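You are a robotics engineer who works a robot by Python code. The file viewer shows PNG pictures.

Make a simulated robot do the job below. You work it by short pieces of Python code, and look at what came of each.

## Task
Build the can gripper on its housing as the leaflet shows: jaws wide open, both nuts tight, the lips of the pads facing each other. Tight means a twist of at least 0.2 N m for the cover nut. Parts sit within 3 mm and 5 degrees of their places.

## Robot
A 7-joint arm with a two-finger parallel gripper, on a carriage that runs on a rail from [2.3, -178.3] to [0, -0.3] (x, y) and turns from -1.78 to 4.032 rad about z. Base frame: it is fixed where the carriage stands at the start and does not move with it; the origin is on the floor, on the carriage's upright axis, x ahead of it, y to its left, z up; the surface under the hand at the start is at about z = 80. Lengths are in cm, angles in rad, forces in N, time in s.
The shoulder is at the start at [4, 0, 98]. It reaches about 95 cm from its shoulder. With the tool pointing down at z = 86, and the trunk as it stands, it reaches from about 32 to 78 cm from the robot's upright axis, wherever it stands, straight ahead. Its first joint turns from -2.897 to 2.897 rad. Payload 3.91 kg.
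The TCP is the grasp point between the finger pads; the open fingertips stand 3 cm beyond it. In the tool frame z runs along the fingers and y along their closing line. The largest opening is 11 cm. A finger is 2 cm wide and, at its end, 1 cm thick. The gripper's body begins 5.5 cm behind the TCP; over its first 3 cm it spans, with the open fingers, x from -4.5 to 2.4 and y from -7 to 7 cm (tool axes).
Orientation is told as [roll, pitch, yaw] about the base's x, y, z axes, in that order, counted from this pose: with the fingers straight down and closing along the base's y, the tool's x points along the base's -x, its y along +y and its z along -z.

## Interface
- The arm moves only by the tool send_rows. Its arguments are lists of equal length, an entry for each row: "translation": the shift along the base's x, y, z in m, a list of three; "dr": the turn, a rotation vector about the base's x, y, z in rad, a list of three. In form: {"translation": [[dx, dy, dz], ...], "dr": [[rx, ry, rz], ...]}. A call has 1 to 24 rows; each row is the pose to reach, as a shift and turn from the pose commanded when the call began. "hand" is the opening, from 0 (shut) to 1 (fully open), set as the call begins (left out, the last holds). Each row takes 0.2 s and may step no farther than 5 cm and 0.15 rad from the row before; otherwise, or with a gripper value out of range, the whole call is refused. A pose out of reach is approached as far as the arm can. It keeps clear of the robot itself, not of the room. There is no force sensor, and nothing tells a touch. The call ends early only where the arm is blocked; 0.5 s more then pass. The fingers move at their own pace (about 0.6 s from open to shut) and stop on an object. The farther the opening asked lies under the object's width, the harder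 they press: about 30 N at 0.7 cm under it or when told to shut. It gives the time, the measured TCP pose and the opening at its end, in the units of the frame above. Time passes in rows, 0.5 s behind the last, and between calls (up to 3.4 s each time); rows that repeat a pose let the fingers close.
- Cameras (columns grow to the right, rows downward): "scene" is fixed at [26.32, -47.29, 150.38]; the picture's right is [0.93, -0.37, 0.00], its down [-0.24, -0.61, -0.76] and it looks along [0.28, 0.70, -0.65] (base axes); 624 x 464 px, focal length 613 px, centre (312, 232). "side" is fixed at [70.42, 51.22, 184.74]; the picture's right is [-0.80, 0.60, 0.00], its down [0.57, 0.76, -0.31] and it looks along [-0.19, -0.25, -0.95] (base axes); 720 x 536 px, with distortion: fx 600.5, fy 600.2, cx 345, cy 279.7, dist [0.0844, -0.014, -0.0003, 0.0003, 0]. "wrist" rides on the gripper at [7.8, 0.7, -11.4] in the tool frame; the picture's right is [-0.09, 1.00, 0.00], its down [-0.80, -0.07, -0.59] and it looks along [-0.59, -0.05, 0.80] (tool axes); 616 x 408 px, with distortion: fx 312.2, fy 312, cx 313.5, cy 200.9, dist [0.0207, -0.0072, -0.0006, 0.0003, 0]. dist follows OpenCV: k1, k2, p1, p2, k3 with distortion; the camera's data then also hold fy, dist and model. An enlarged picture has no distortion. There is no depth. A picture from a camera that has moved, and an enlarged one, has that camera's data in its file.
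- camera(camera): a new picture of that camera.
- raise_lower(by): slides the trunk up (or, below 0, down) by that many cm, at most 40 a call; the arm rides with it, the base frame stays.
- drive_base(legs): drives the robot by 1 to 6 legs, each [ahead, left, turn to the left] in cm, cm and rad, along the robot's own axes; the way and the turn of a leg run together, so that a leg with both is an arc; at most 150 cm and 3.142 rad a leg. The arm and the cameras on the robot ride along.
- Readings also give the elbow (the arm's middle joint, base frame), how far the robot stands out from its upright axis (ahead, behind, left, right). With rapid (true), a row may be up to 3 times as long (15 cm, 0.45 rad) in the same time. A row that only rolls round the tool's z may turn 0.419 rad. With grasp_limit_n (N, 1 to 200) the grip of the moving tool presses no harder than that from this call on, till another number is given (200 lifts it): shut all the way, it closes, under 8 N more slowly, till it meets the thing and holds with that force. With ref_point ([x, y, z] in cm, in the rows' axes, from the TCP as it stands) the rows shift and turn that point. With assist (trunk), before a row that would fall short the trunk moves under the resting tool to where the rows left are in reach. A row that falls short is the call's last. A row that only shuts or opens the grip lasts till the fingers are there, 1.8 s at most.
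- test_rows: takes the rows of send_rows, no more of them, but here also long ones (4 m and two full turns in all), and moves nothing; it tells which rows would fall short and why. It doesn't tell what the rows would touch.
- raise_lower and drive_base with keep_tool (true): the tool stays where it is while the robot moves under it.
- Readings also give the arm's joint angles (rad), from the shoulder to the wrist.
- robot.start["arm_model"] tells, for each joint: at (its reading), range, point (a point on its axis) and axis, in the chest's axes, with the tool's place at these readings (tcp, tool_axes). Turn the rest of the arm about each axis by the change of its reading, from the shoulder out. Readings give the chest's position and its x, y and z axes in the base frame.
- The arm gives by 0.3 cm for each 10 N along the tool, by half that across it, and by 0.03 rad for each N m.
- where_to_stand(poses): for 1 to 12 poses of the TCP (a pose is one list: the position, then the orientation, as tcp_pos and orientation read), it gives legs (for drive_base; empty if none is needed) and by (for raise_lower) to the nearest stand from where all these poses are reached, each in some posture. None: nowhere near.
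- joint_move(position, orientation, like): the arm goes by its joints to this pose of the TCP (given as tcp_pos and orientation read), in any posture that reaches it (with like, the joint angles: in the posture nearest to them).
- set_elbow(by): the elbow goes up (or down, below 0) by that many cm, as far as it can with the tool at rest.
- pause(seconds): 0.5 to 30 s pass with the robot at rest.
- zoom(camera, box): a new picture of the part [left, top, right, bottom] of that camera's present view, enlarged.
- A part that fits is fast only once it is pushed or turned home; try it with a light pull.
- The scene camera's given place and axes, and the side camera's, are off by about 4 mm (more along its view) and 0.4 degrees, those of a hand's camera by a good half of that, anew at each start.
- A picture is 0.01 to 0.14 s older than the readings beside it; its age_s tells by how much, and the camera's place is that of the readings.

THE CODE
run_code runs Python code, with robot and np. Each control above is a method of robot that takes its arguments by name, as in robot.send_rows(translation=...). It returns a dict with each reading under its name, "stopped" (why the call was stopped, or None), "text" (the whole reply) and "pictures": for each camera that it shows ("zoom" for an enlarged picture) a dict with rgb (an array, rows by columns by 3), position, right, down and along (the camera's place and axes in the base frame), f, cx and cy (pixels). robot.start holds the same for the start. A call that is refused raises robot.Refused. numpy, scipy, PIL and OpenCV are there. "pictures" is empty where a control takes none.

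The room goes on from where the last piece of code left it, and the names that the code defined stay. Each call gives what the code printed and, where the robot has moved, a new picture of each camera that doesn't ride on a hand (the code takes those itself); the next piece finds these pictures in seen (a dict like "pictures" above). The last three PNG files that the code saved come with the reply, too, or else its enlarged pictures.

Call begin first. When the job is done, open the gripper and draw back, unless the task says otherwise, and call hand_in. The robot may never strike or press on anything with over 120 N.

Request:
begin()

```text
The code runs in /workdir/runs/start0.
time_s: 0.0
tcp_pos: [46.9, 14.86, 106.41]
orientation: [0.0, 0.0, 0.0]
finger_gap: 11.01
joint angles: [-0.346, 0.168, -0.01, 1.726, 0.002, 1.248, 0.333]
elbow: [13.42, 3.55, 134.53]
trunk travel left (down, up): [-42.5, 16.5]
robot x, y, heading: [-0.29, -0.25, 0.0]
stands out: [51.8, 20.9, 25.6, 199.4]
chest position: [0.1, -0.02, 97.98]
chest axes: [[1.0, 0.0, 0.0], [0.0, 1.0, 0.0], [0.0, 0.0, 1.0]]
at 0 s; pictures: scene, side
```

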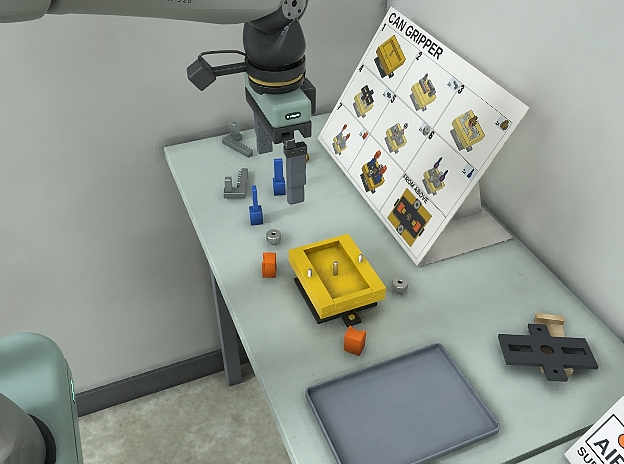

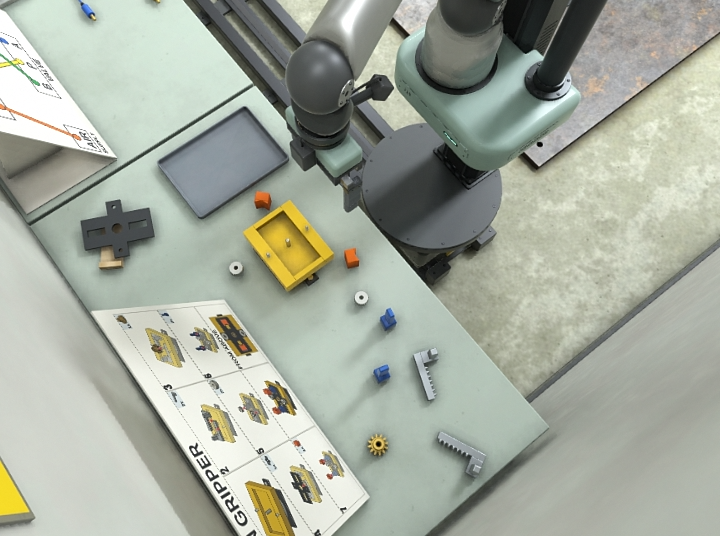

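```python
from PIL import Image
print(robot.start.keys())
print(robot.start['arm_model'])
def save(r,name,key='zoom'):
    Image.fromarray(r['pictures'][key]['rgb']).save(name)
r=robot.zoom(camera='scene',box=[310,0,540,270]); save(r,'a.png'); print(r['text']); print({k:v for k,v in r['pictures']['zoom'].items() if k!='rgb'})
r=robot.zoom(camera='side',box=[90,290,380,536]); save(r,'b.png')
r=robot.camera(camera='wrist'); save(r,'c.png','wrist');print({k:v for k,v in r['pictures']['wrist'].items() if k!='rgb'})
```

```text
dict_keys(['stopped', 'text', 'time_s', 'tcp_pos', 'orientation', 'finger_gap', 'joint angles', 'elbow', 'trunk travel left (down, up)', 'robot x, y, heading', 'stands out', 'chest position', 'chest axes', 'pictures', 'arm_model'])
{'at': [-0.34488, 0.16738, -0.01047, 1.72683, 0.00175, 1.24739, 0.33406], 'range': [[-2.86234, 2.86234], [-1.46608, 2.05949], [-2.56563, 2.56563], [0.03491, 2.56563], [-2.86234, 2.86234], [-2.00713, 2.00713], [-3.00197, 3.00197]], 'point': [[4.0, 0.0, -16.0], [4.0, 0.0, 0.0], [5.79, 0.64, 11.24], [13.48, 3.36, 36.84], [24.93, 7.34, 36.76], [46.86, 14.96, 28.98], [46.86, 14.96, 21.98]], 'axis': [[0.0, 0.0, -1.0], [-0.3381, 0.9411, 0.0], [0.1567, 0.0563, 0.986], [-0.3284, 0.9445, -0.0017], [0.8957, 0.3109, -0.3178], [-0.3279, 0.9447, 0.0], [0.0001, 0.0, -1.0]], 'slides': [False, False, False, False, False, False, False], 'tcp': [46.86, 14.95, 8.48], 'tool_axes': [[-1.0, -0.0001, -0.0001], [-0.0001, 1.0, 0.0], [0.0001, 0.0, -1.0]]}
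1.72 times; it has an f, cx and cy of its own
{'position': array([ 26.32, -47.29, 150.38]), 'right': array([ 0.9281, -0.3724,  0.    ]), 'down': array([-0.243 , -0.6056, -0.7578]), 'along': array([ 0.2822,  0.7033, -0.6525]), 'f': 1053.5, 'cx': 117.8, 'cy': 398.7, 'age_s': 0.019}
{'position': array([ 38.83,  15.74, 117.97]), 'right': array([8.85e-02, 9.96e-01, 5.00e-04]), 'down': array([ 0.7999, -0.0714,  0.5959]), 'along': array([ 0.5936, -0.0524, -0.8031]), 'f': 312.2, 'cx': 313.5, 'cy': 200.9, 'fy': 312.0, 'dist': array([ 0.0207, -0.0072, -0.0006,  0.0003,  0.    ]), 'model': 'radial', 'age_s': 0.022}
at 0 s; pictures: a.png, b.png, c.png
```

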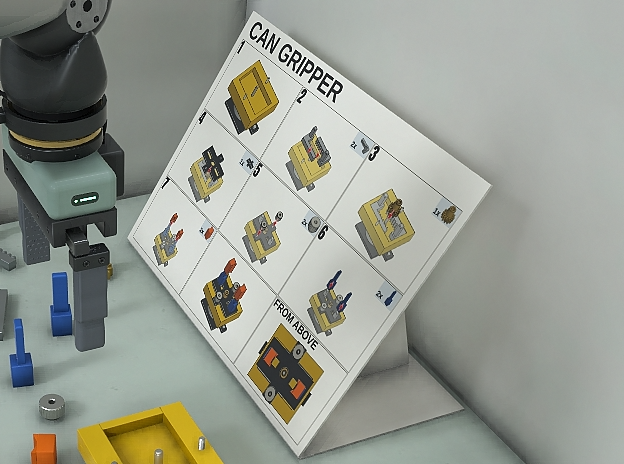

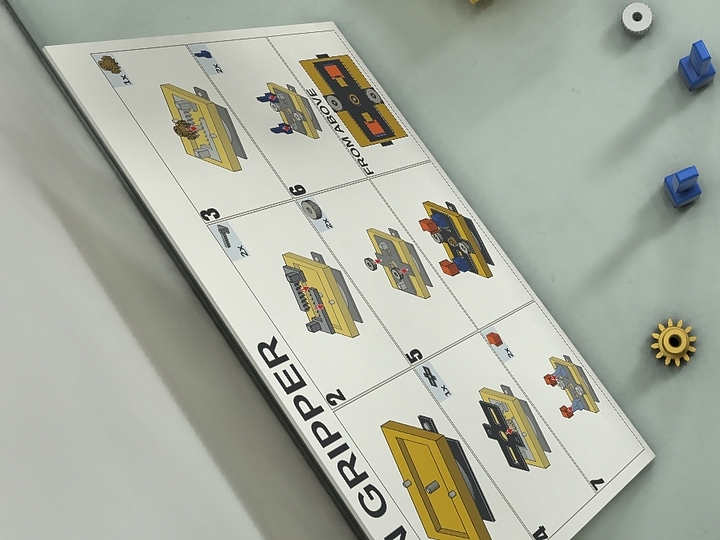

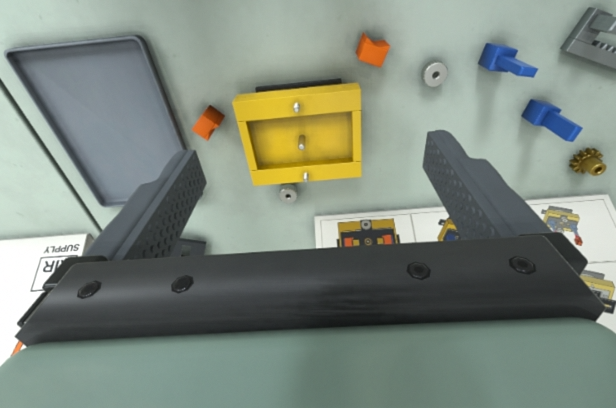

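```python
import cv2
def Z(cam,box,name=None,rot=0):
    r=robot.zoom(camera=cam,box=box); p=r['pictures']['zoom']
    if name:
        im=Image.fromarray(p['rgb'])
        if rot: im=im.rotate(rot,expand=True,resample=Image.BICUBIC)
        im.save(name)
    return p
Z('side',[180,370,280,460],'a.png',-55)
Z('side',[115,305,215,390],'b.png',-55)
Z('side',[195,300,280,375],'c.png',-55)
```

```text
at 0 s; pictures: a.png, b.png, c.png
```

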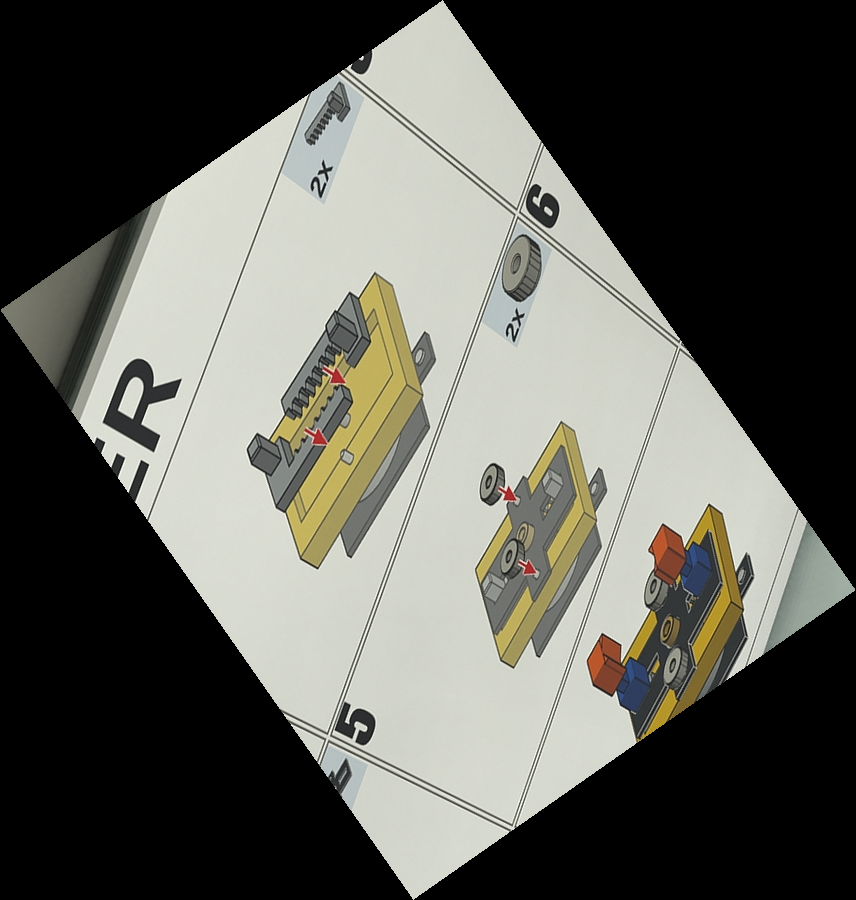

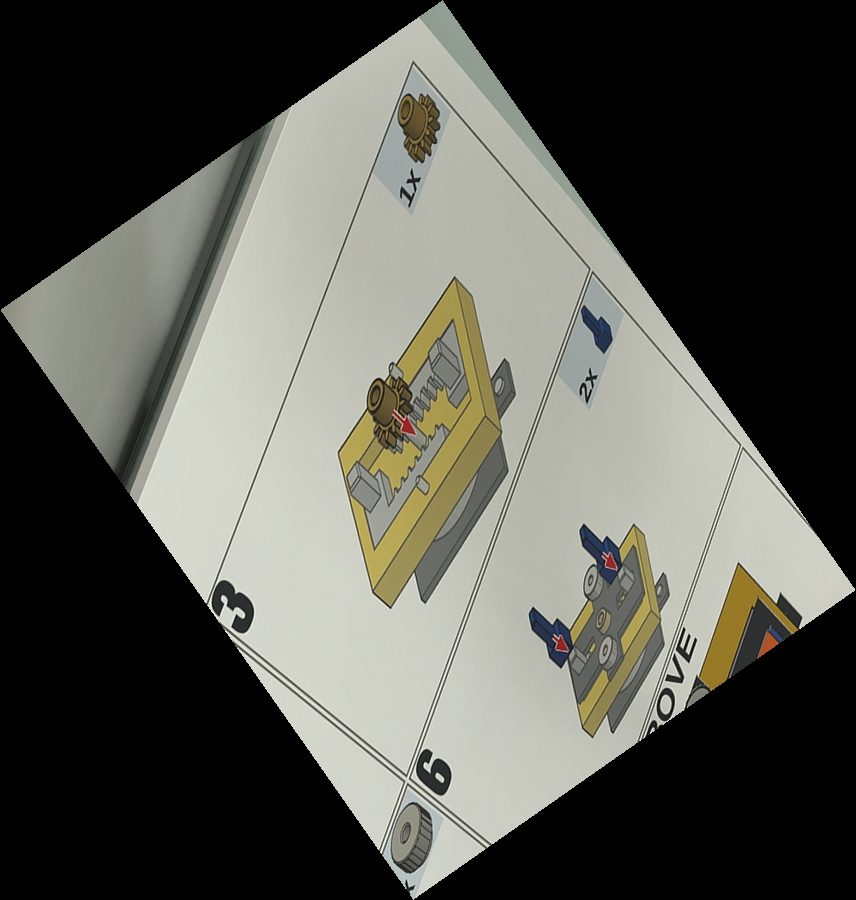

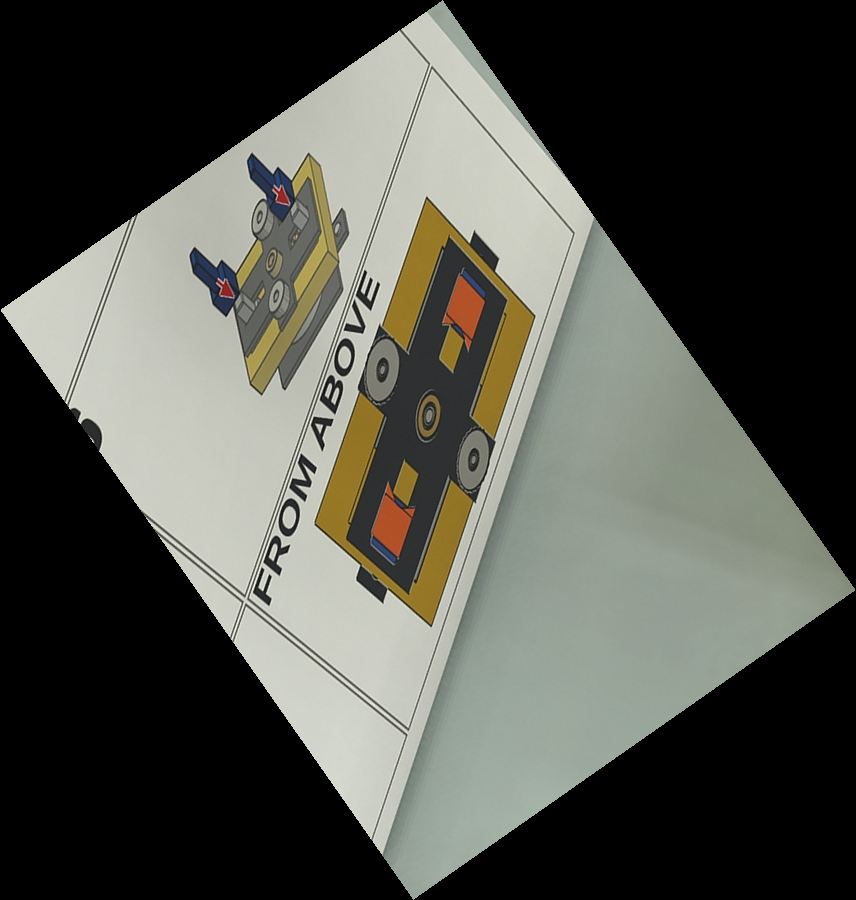

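```python
from scipy.spatial.transform import Rotation as Rot
def ray(p,uv):
    u,v=uv
    fy=p.get('fy',p['f'])
    if 'dist' in p:
        K=np.array([[p['f'],0,p['cx']],[0,fy,p['cy']],[0,0,1.]])
        x,y=cv2.undistortPoints(np.array([[[u,v]]],float),K,np.array(p['dist']))[0,0]
    else: x,y=(u-p['cx'])/p['f'],(v-p['cy'])/fy
    d=x*np.array(p['right'])+y*np.array(p['down'])+np.array(p['along'])
    return np.array(p['position'],float),d/np.linalg.norm(d)
def onz(p,uv,z):
    o,d=ray(p,uv); return o+d*(z-o[2])/d[2]
def proj(p,X):
    X=np.asarray(X,float); q=X-np.array(p['position'])
    zc=q@np.array(p['along']); x=q@np.array(p['right'])/zc; y=q@np.array(p['down'])/zc
    if 'dist' in p:
        k1,k2,p1,p2,k3=p['dist']; r2=x*x+y*y; f=1+k1*r2+k2*r2*r2+k3*r2**3
        x,y=x*f+2*p1*x*y+p2*(r2+2*x*x), y*f+p1*(r2+2*y*y)+2*p2*x*y
    return np.stack([p['f']*x+p['cx'],p.get('fy',p['f'])*y+p['cy']],-1)
def tri(*obs):
    A=np.zeros((3,3));b=np.zeros(3);rs=[]
    for p,uv in obs:
        o,d=ray(p,uv);M=np.eye(3)-np.outer(d,d);A+=M;b+=M@o;rs.append((o,M))
    X=np.linalg.solve(A,b)
    return X,[round(float(np.linalg.norm(M@(X-o))),3) for o,M in rs]
def rect(p,O,ex,ey,w,h,s):
    # image of the plane O+a*ex+b*ey, a in 0..w (right), b in 0..h (down), s px per cm
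    a,b=np.meshgrid(np.arange(int(w*s))/s,np.arange(int(h*s))/s)
    X=np.array(O)+a[...,None]*np.array(ex)+b[...,None]*np.array(ey)
    m=proj(p,X).astype(np.float32)
    return cv2.remap(p['rgb'],m[...,0],m[...,1],cv2.INTER_CUBIC)
np.set_printoptions(precision=3,suppress=True,linewidth=160)
S0=robot.start['pictures']['scene'];D0=robot.start['pictures']['side']
TR,e=tri((S0,(529,108)),(D0,(92,311)));print(TR,e)
BR,e=tri((S0,(420,265)),(D0,(225,300)));print(BR,e)
BL,e=tri((S0,(319,139)),(D0,(369,496)));print(BL,e)
ex=(BR-BL);W=np.linalg.norm(ex);ex/=W;ey=BR-TR;H=np.linalg.norm(ey);ey/=H;TL=TR-ex*W
print(W,H,ex,ey,ex@ey)
def panel(cam,a0,b0,a1,b1,s=60):
    P={'scene':S0,'side':D0}[cam]
    c=proj(P,[TL+a*ex+b*ey for a in(a0,a1) for b in (b0,b1)])
    lo=c.min(0);hi=c.max(0)
    hh,ww=P['rgb'].shape[:2]
    p=Z(cam,[max(0,int(lo[0])),max(0,int(lo[1])),min(ww,int(hi[0])+1),min(hh,int(hi[1])+1)])
    return rect(p,TL+a0*ex+b0*ey,ex,ey,a1-a0,b1-b0,s)
Image.fromarray(panel('side',0,0,W,H,25)).save('a.png')
Image.fromarray(panel('scene',0,0,W,H,25)).save('b.png')
```

```text
[ 84.36   13.78  106.449] [0.025, 0.025]
[69.524 13.696 80.626] [0.333, 0.333]
[68.983 55.486 80.58 ] [0.162, 0.162]
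41.79412160788665 29.78173544770783 [ 0.013 -1.     0.001] [-0.498 -0.003 -0.867] -0.004588567661451967
at 0 s; pictures: a.png, b.png
```

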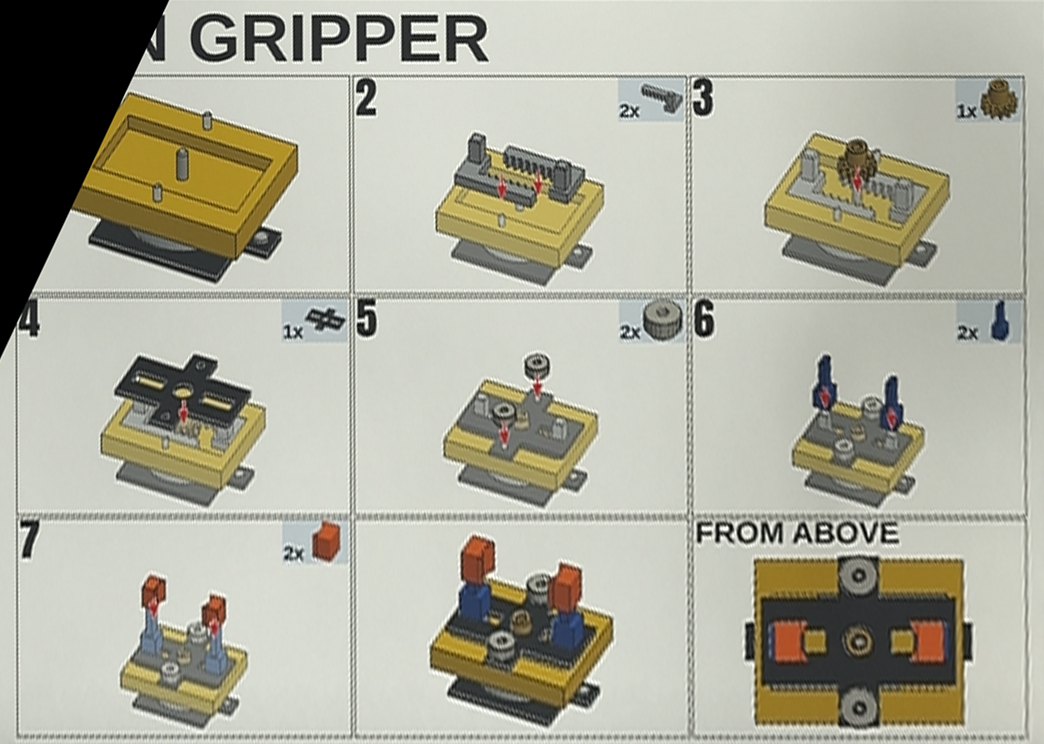

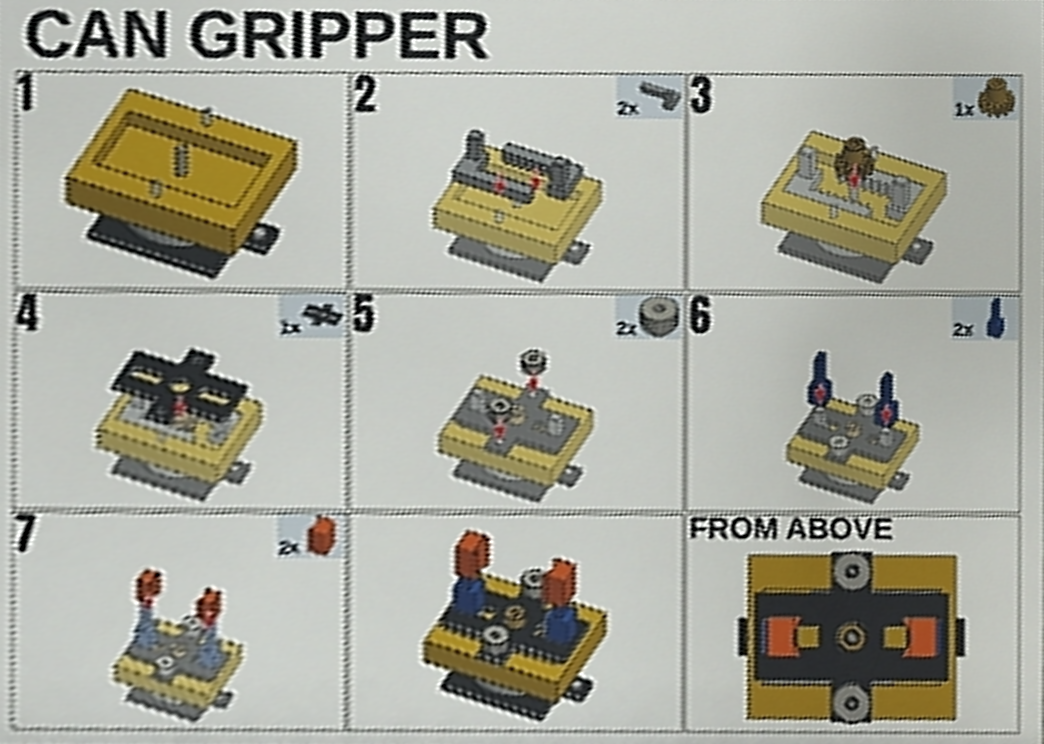

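```python
def pan(i,j,cam='side',s=70):
    a0=0.6+13.5*j; b0=3+8.85*i
    return panel(cam,a0+2,b0,a0+12,b0+8.85,s)
Image.fromarray(np.hstack([pan(0,1),pan(0,2)])).save('a.png')
Image.fromarray(np.hstack([pan(1,0),pan(1,2)])).save('b.png')
Image.fromarray(np.hstack([pan(2,1),pan(2,2)])).save('c.png')
```

```text
at 0 s; pictures: a.png, b.png, c.png
```

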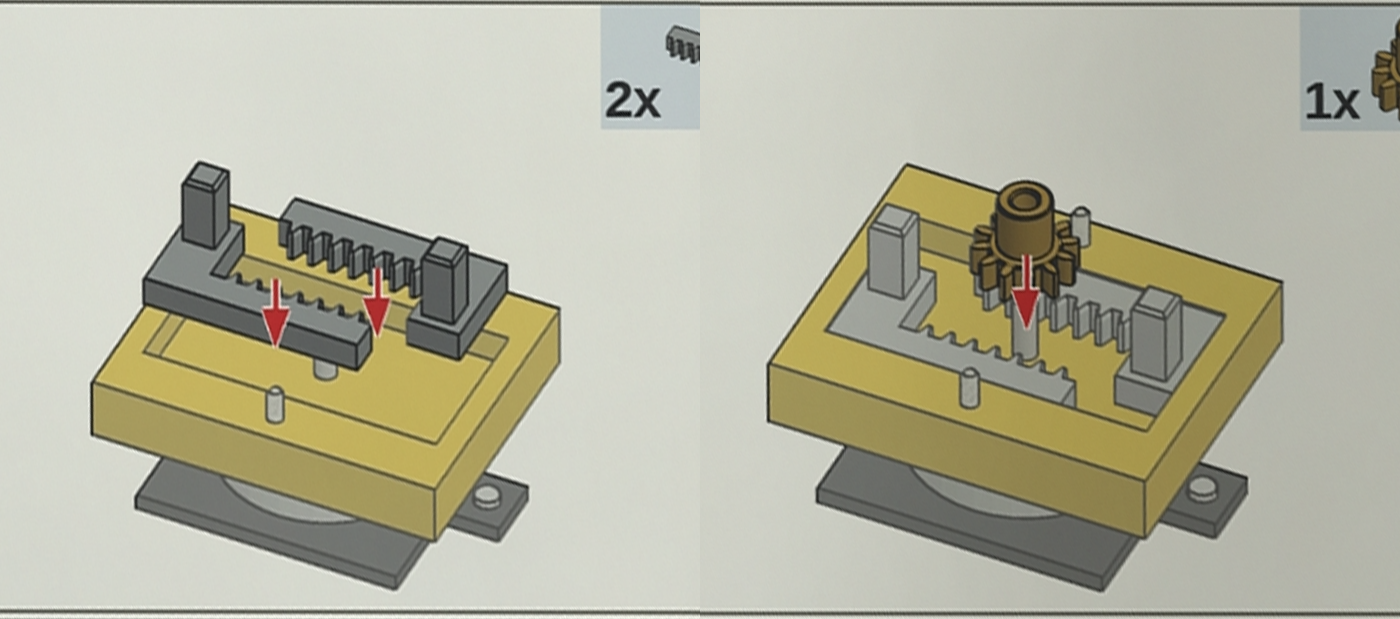

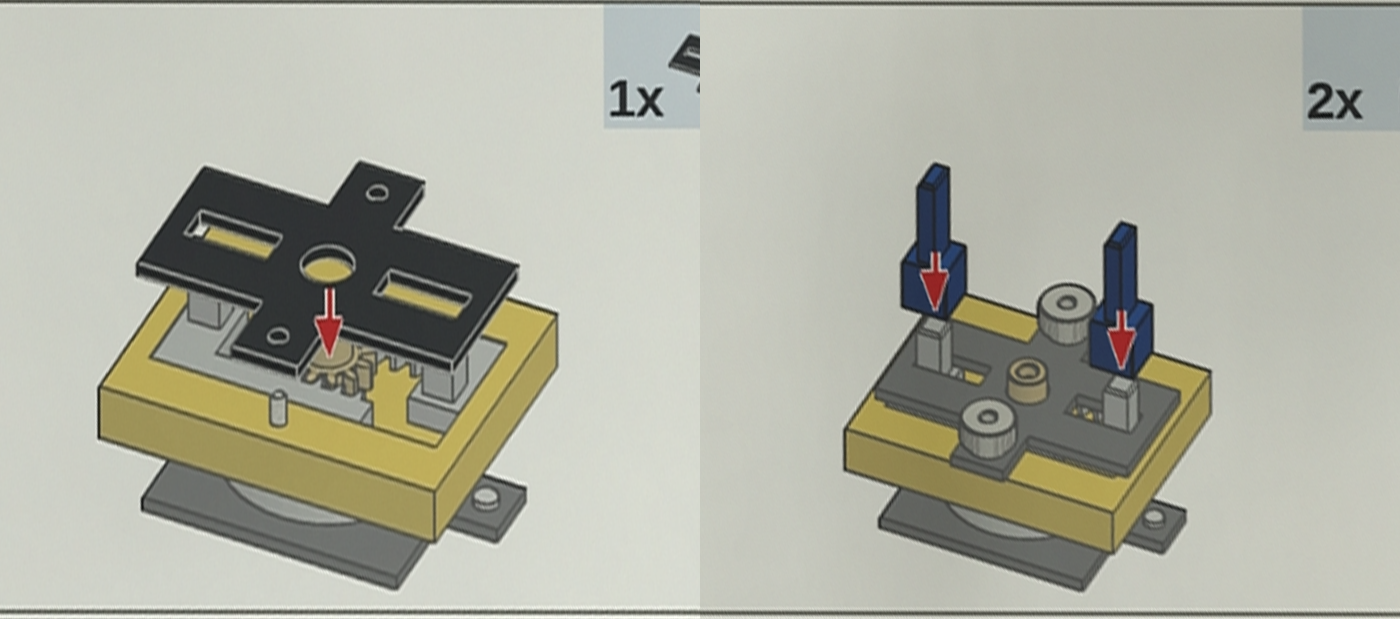

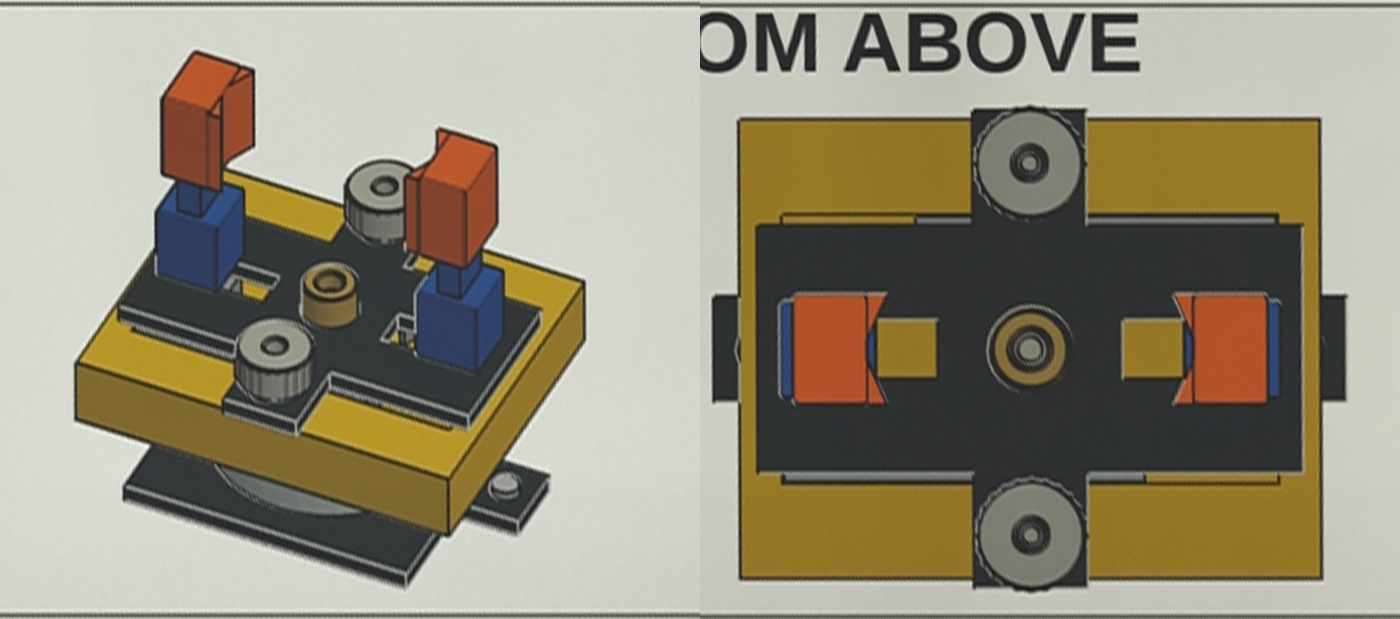

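```python
Image.fromarray(np.hstack([pan(2,0),pan(1,1)])).save('a.png')
p=Z('side',[220,180,380,310],'b.png')
p=Z('scene',[250,215,420,365],'c.png')
```

```text
at 0 s; pictures: a.png, b.png, c.png
```

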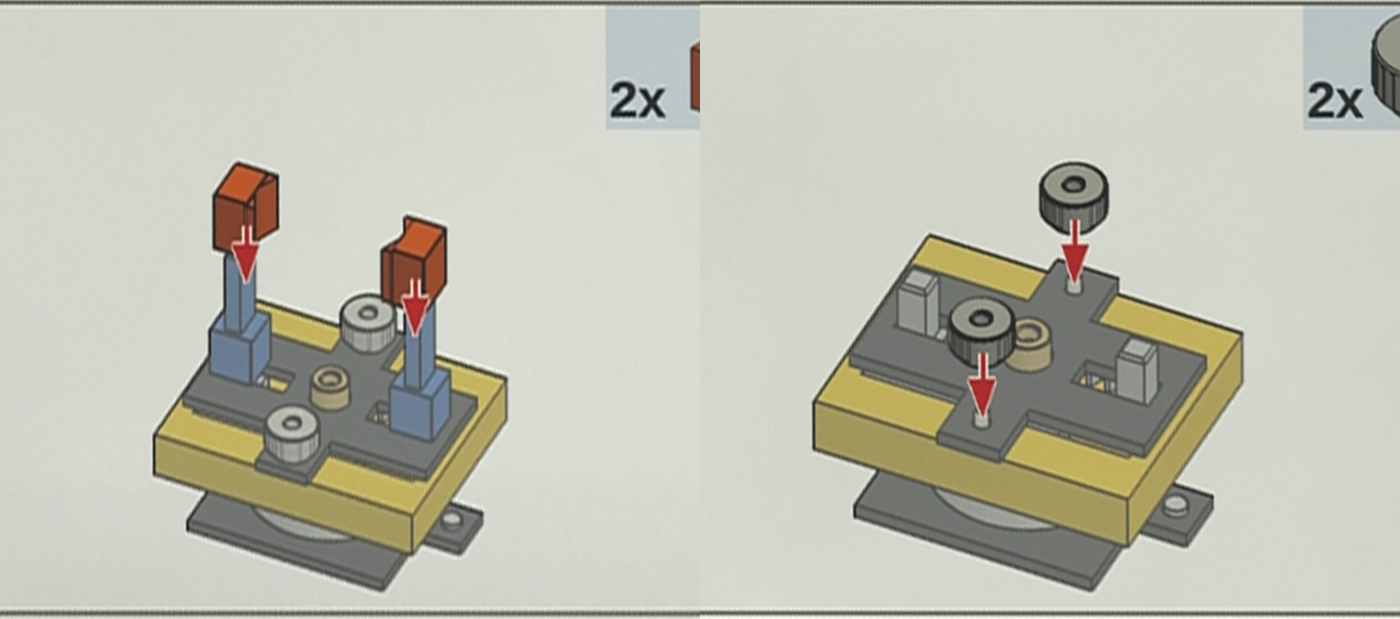

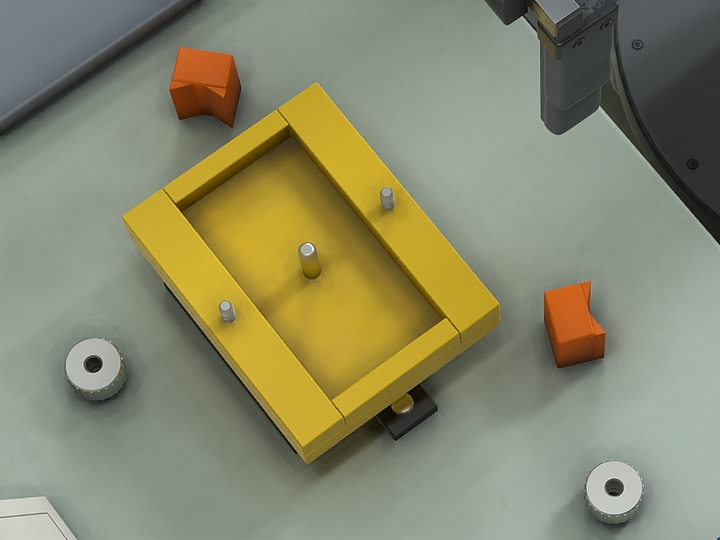

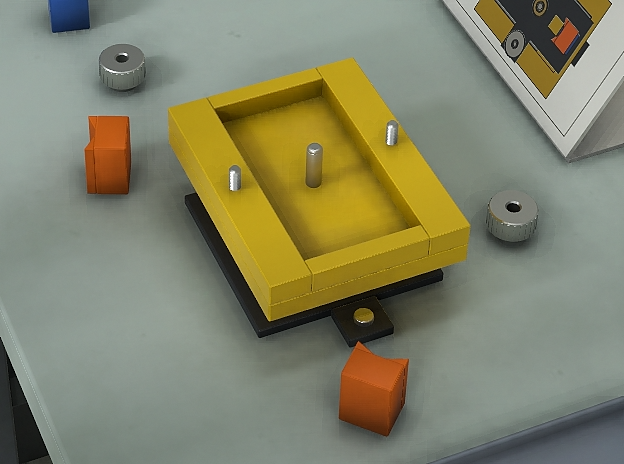

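```python
p=Z('side',[340,290,510,490],'a.png')
p=Z('scene',[200,110,340,250],'b.png')
p1=Z('scene',[490,300,610,390]);p2=Z('side',[60,190,175,280])
Image.fromarray(np.hstack([p1['rgb'][:464],p2['rgb'][:464]])).save('c.png')
```

```text
at 0 s; pictures: a.png, b.png, c.png
```

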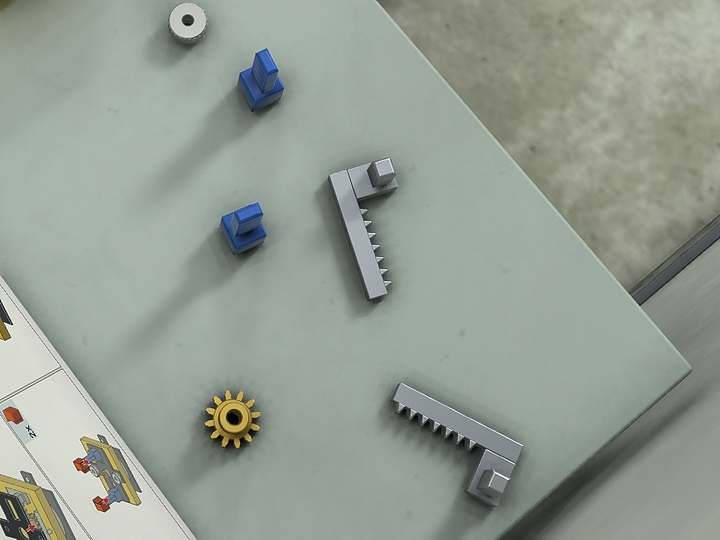

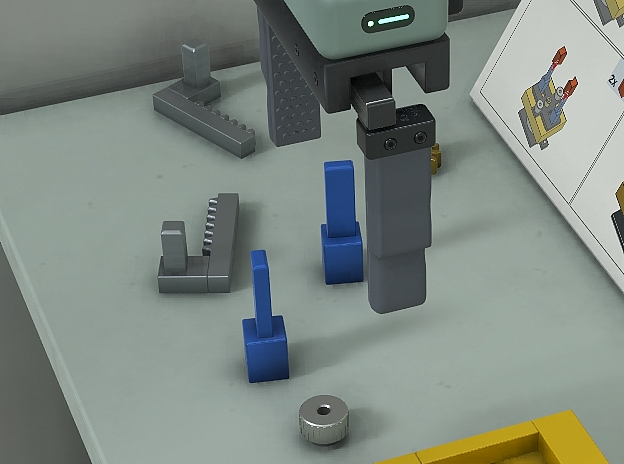

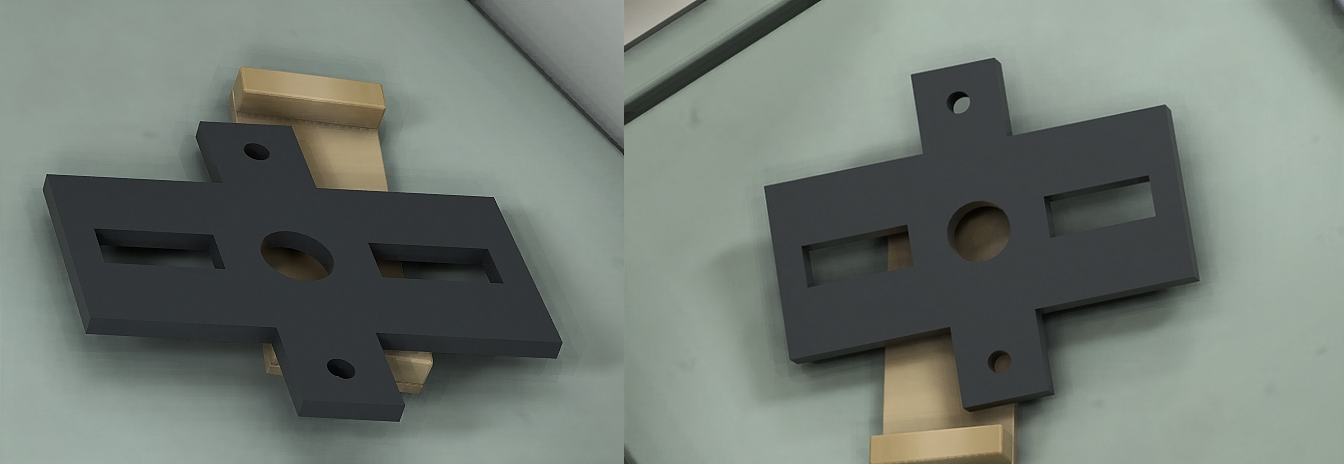

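```python
for n,s,d in [('pin',(335.7,262.5),(287.5,240)),('studN',(310,269),(309.5,226.5)),('studF',(361,254.5),(267.5,254)),('nutA',(273.5,234),(361,297.5)),('nutB',(400,283),(236,268)),
 ('padA',(269,257),(351,256)),('padB',(355,335),(262,196)),('finA',(254,186),(388,313)),('finB',(278,160),(381,370)),('rackA',(227.5,178),(433,353)),('rackB',(235,123),(475,469)),('cover',(547,350),(118,228))]:
    print(n,*tri((S0,s),(D0,d)))
print('pinion',onz(D0,(377.5,444),83))
print('table corner',tri((S0,(164,147)),(D0,(549,428))))
r=robot.where_to_stand(poses=[[50,57,85,0,0,0],[62,49,85,0,0,0],[54,10,88,0,0,0]]);print(r['text'])
r=robot.where_to_stand(poses=[[74,-14,86,0,0,0],[54,10,88,0,0,0]]);print(r['text'])
```

```text
pin [54.53  13.481 86.716] [0.016, 0.016]
studN [50.177 13.663 86.783] [0.26, 0.26]
studF [58.808 13.571 86.801] [0.017, 0.017]
nutA [49.67  28.549 81.838] [0.002, 0.002]
nutB [64.314 10.349 81.581] [0.006, 0.006]
padA [46.641 21.67  83.485] [0.046, 0.046]
padB [52.65   2.176 83.35 ] [0.014, 0.014]
finA [48.777 34.802 87.931] [0.19, 0.19]
finB [55.497 41.523 87.36 ] [0.208, 0.208]
rackA [46.295 44.172 84.035] [0.09, 0.09]
rackB [53.027 62.307 84.216] [0.025, 0.025]
cover [77.154 -9.076 81.68 ] [0.039, 0.039]
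pinion [62.946 50.104 83.   ]
table corner (array([38.128, 65.185, 80.169]), [0.037, 0.037])
legs: None
by: None
legs: [[0.11, -9.02, 0.0]]
by: 0.0
at 0 s; pictures: scene, side
```

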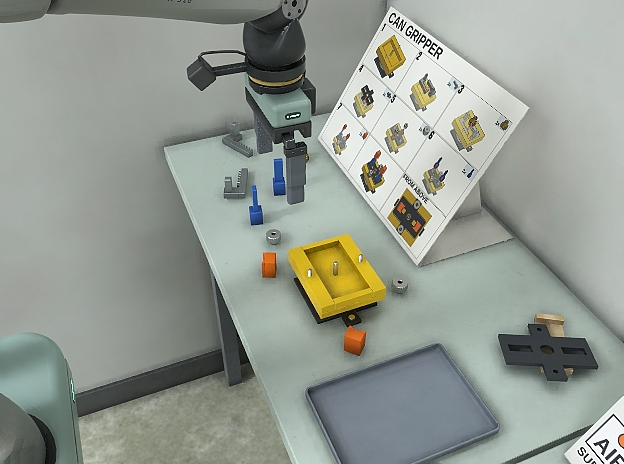

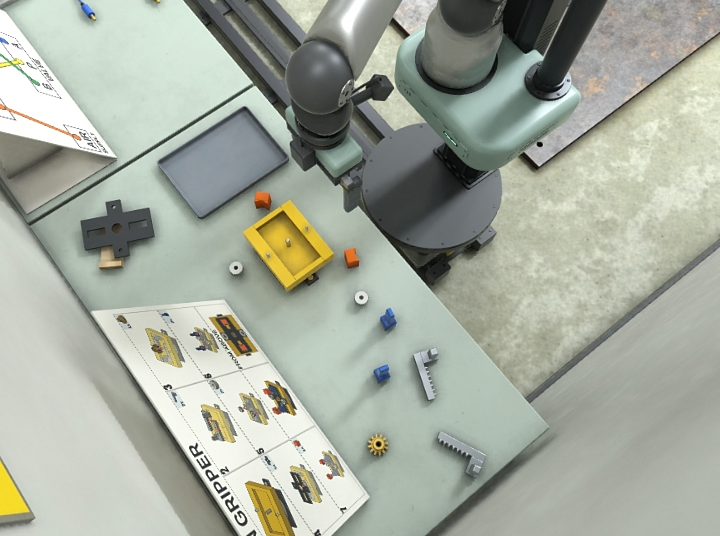

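```python
import pickle
R0=np.diag([-1.,1,-1])
def Rof(o): return Rot.from_euler('xyz',o).as_matrix()@R0
def oof(R): return Rot.from_matrix(R@R0.T).as_euler('xyz')
def Ryaw(y,tilt=0.): # tilt about the tool's closing axis; >0 points the fingers away from the camera side
    return Rot.from_euler('z',y).as_matrix()@Rot.from_euler('y',-tilt).as_matrix()@R0
class St: pass
st=St(); st.p=np.array([46.9,14.9,106.43]); st.R=R0.copy(); st.last=robot.start; st.log=[]
def mp(r=None):
    r=r or st.last; return np.array(r['tcp_pos']),Rof(r['orientation'])
def rep(r=None):
    r=r or st.last; p,R=mp(r)
    print('t%.1f'%r['time_s'],'pos',p,'ori',np.array(r['orientation']),'gap',r['finger_gap'],'| err',p-st.p,Rot.from_matrix(R@st.R.T).as_rotvec(),'|',r['stopped'])
def rows_to(p,R,step=3.,astep=0.12,p0=None,Rs=None):
    p0=st.p if p0 is None else p0; Rs=st.R if Rs is None else Rs
    rv=Rot.from_matrix(R@Rs.T).as_rotvec(); d=np.array(p,float)-p0
    n=max(1,int(np.ceil(np.linalg.norm(d)/step-1e-9)),int(np.ceil(np.linalg.norm(rv)/astep-1e-9)))
    return [(p0+d*(i+1)/n,Rot.from_rotvec(rv*(i+1)/n).as_matrix()@Rs) for i in range(n)]
def relrows(ps):
    return dict(translation=[((p-st.p)/100).tolist() for p,R in ps],dr=[Rot.from_matrix(R@st.R.T).as_rotvec().tolist() for p,R in ps])
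def send(ps,quiet=False,**kw):
    for i in range(0,len(ps),24):
        c=ps[i:i+24]
        r=robot.send_rows(**relrows(c),**kw); st.last=r
        st.p,st.R=np.array(c[-1][0],float),c[-1][1].copy()
        st.log.append((st.p.copy(),st.R.copy(),{k:v for k,v in r.items() if k!='pictures'}))
        if r['stopped']:
            print('STOPPED',r['text']); rep(); st.p,st.R=mp(r); raise RuntimeError('stopped')
    if not quiet: rep()
    return r
def go(p=None,R=None,step=3.,astep=0.12,hold=1,quiet=False,**kw):
    p=st.p if p is None else np.array(p,float); R=st.R if R is None else R
    ps=rows_to(p,R,step,astep); ps+= [ps[-1]]*hold
    return send(ps,quiet,**kw)
def test(*way):
    ps=[];p0,Rs=st.p,st.R
    for p,R in way:
        ps.append((np.array(p,float),R))
    print(robot.test_rows(**relrows(ps))['text'])
shots={}
def shot(name,cam='wrist',box=None,png=None):
    if box is None: r=robot.camera(camera=cam); p=r['pictures'][cam]
    else: r=robot.zoom(camera=cam,box=[int(b) for b in box]); p=r['pictures']['zoom']
    p=dict(p); p['cam']=cam; p['tcp'],p['R']=mp(); p['cp'],p['cR']=st.p.copy(),st.R.copy(); p['box']=box
    shots[name]=p
    if png: Image.fromarray(p['rgb']).save(png)
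    return p
r=go([54.5,13.5,95],R0); print(r['text']); print(r['pictures'].keys())
p=shot('h0',png='a.png')
print(p['R'].T@(p['position']-p['tcp']),p['R'].T@p['right'],p['R'].T@p['down'],p['R'].T@p['along'])
p=shot('h0z',box=[180,0,460,200],png='b.png');print({k:v for k,v in p.items() if k!='rgb'},p['rgb'].shape)
```

```text
t1.5 pos [54.61 13.55 95.12] ori [0. 0. 0.] gap 11.01 | err [0.11 0.05 0.12] [0. 0. 0.] | None
time_s: 1.5
tcp_pos: [54.61, 13.55, 95.12]
orientation: [0.0, 0.0, 0.0]
finger_gap: 11.01
joint angles: [-0.283, 0.438, -0.028, 1.674, 0.014, 1.03, 0.251]
elbow: [22.82, 5.39, 130.74]
joints allow a turn about the tool's z of: [3.491, -4.014]
trunk travel left (down, up): [-42.5, 16.5]
robot x, y, heading: [-0.3, -0.25, 0.0]
stands out: [59.7, 20.9, 25.6, 199.4]
chest position: [0.08, -0.02, 97.98]
chest axes: [[1.0, 0.0, 0.0001], [0.0, 1.0, 0.0], [-0.0001, 0.0, 1.0]]
dict_keys([])
[  7.98   0.74 -11.28] [-0.087  0.996 -0.001] [-0.801 -0.07  -0.594] [-0.592 -0.051  0.804]
{'position': array([ 46.63,  14.29, 106.4 ]), 'right': array([0.087, 0.996, 0.001]), 'down': array([ 0.801, -0.07 ,  0.594]), 'along': array([ 0.592, -0.051, -0.804]), 'f': 646.1, 'cx': 294.7, 'cy': 412.4, 'age_s': 0.018, 'cam': 'wrist', 'tcp': array([54.61, 13.55, 95.12]), 'R': array([[-1.,  0.,  0.],
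       [ 0.,  1.,  0.],
       [ 0.,  0., -1.]]), 'cp': array([54.5, 13.5, 95. ]), 'cR': array([[-1.,  0.,  0.],
       [ 0.,  1.,  0.],
       [ 0.,  0., -1.]]), 'box': [180, 0, 460, 200]} (411, 616, 3)
at 2 s; pictures: scene, side, a.png, b.png
```

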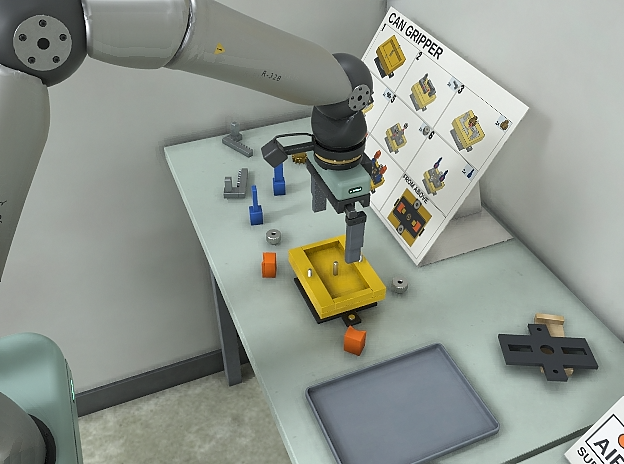

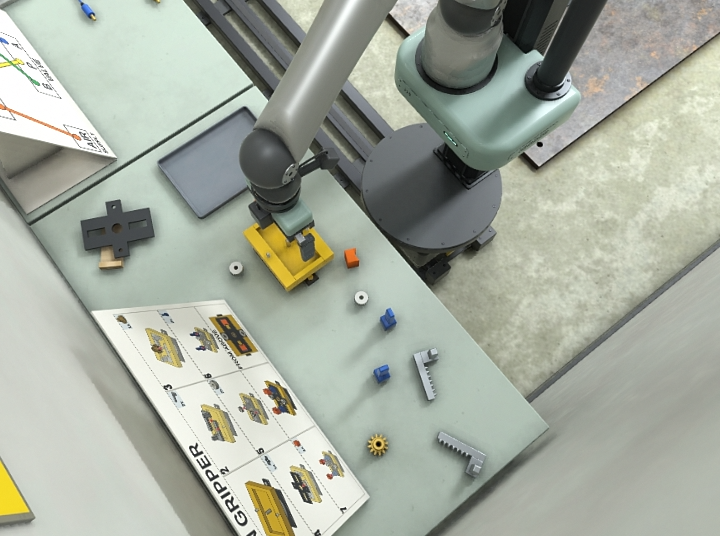

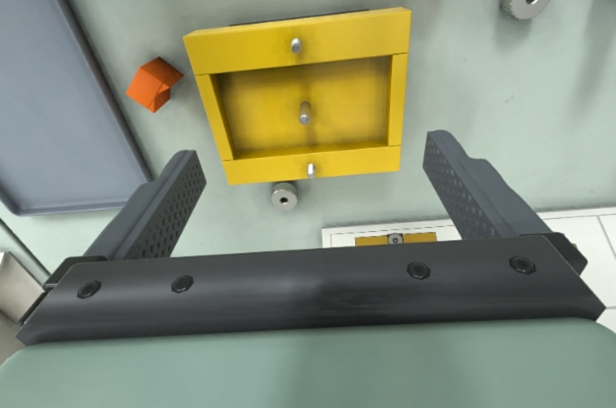

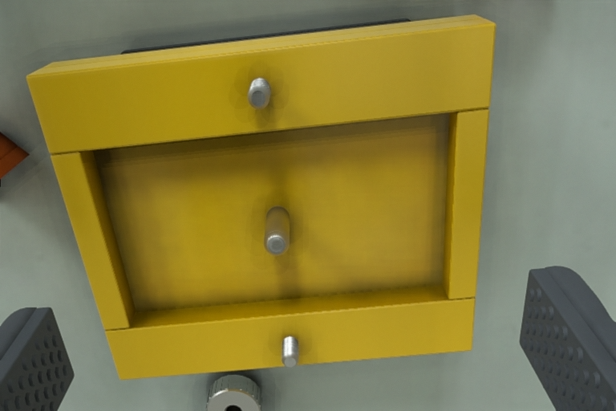

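```python
HC=np.array([54.5,13.5,85.])
def zshot(name,X,rad,cam='wrist',png=None):
    P=shot('_tmp',cam) if cam=='wrist' else {'scene':S0,'side':D0}[cam]
    c=proj(P,X); d=np.linalg.norm(np.array(X)-P['position']); hh,ww=P['rgb'].shape[:2]
    h=max(rad/d*P['f'],hh/12); w=h*ww/hh
    box=[max(0,c[0]-w),max(0,c[1]-h),min(ww,c[0]+w),min(hh,c[1]+h)]
    if box[2]-box[0]<20 or box[3]-box[1]<20: return None
    return shot(name,cam,box,png)
feat={'pin':[54.53,13.48,86.75],'sN':[50.2,13.6,86.8],'sF':[58.8,13.5,86.8],'nA':[49.67,28.55,81.6],'nB':[64.3,10.35,81.6]}
def calshots(k):
    shot(k); zshot(k+'_H',HC,7.5)
    for n,X in feat.items(): zshot(k+'_'+n,X,1.5)
calshots('c0')
poses=[([54.5,13.5,95],0.8,0),([54.5,13.5,95],1.57,0),([54.5,13.5,95],2.4,0),([54.5,13.5,95],3.0,0),([54.5,13.5,93],1.57,0),([54.5,13.5,93],0,0),([54.5,13.5,95],-0.8,0),([54.5,13.5,95],-1.57,0),([54.5,13.5,95],-2.3,0)]
for i,(p_,y,t) in enumerate(poses):
    go(p_,Ryaw(y,t),hold=2); calshots('c%d'%(i+1))
def tile(ims,n):
    h=max(i.shape[0] for i in ims);w=max(i.shape[1] for i in ims)
    out=np.zeros((h*((len(ims)+n-1)//n),w*n,3),np.uint8)
    for k,i in enumerate(ims): out[k//n*h:k//n*h+i.shape[0],k%n*w:k%n*w+i.shape[1]]=i
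    return out
def sv(a,n): Image.fromarray(a).save(n)
sv(tile([shots['c%d_H'%i]['rgb'] for i in (2,4,6,8)],2),'a.png')
sv(tile([shots['c5_'+i]['rgb'] for i in ('pin','sN','sF','nB')],2),'b.png')
```

```text
t3.5 pos [54.55 13.58 95.12] ori [-0.001  0.001  0.8  ] gap 11.01 | err [0.05 0.08 0.12] [-0.001 -0.     0.   ] | None
t5.4 pos [54.59 13.54 94.98] ori [0.001 0.    1.571] gap 11.01 | err [ 0.09  0.04 -0.02] [0.    0.001 0.001] | None
t7.3 pos [54.55 13.56 94.93] ori [ 0.003 -0.001  2.402] gap 11.01 | err [ 0.05  0.06 -0.07] [-0.002  0.003  0.002] | None
t8.9 pos [54.55 13.58 94.95] ori [0.003 0.002 3.001] gap 11.01 | err [ 0.05  0.08 -0.05] [-0.003 -0.002  0.001] | None
t11.8 pos [54.51 13.45 92.94] ori [ 0.001 -0.001  1.567] gap 11.01 | err [ 0.01 -0.05 -0.06] [ 0.001  0.001 -0.003] | None
t15.1 pos [54.52 13.46 92.96] ori [ 0.001 -0.005 -0.001] gap 11.01 | err [ 0.02 -0.04 -0.04] [ 0.001 -0.005 -0.001] | None
t17.0 pos [54.33 13.54 94.94] ori [ 0.    -0.002 -0.803] gap 11.01 | err [-0.17  0.04 -0.06] [-0.001 -0.001 -0.003] | None
t18.9 pos [54.31 13.55 94.9 ] ori [ 0.001  0.    -1.576] gap 11.01 | err [-0.19  0.05 -0.1 ] [-0.    -0.001 -0.006] | None
t20.9 pos [54.35 13.52 94.92] ori [-0.001 -0.001 -2.297] gap 11.01 | err [-0.15  0.02 -0.08] [-0.     0.001  0.003] | None
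at 21 s; pictures: scene, side, a.png, b.png
```

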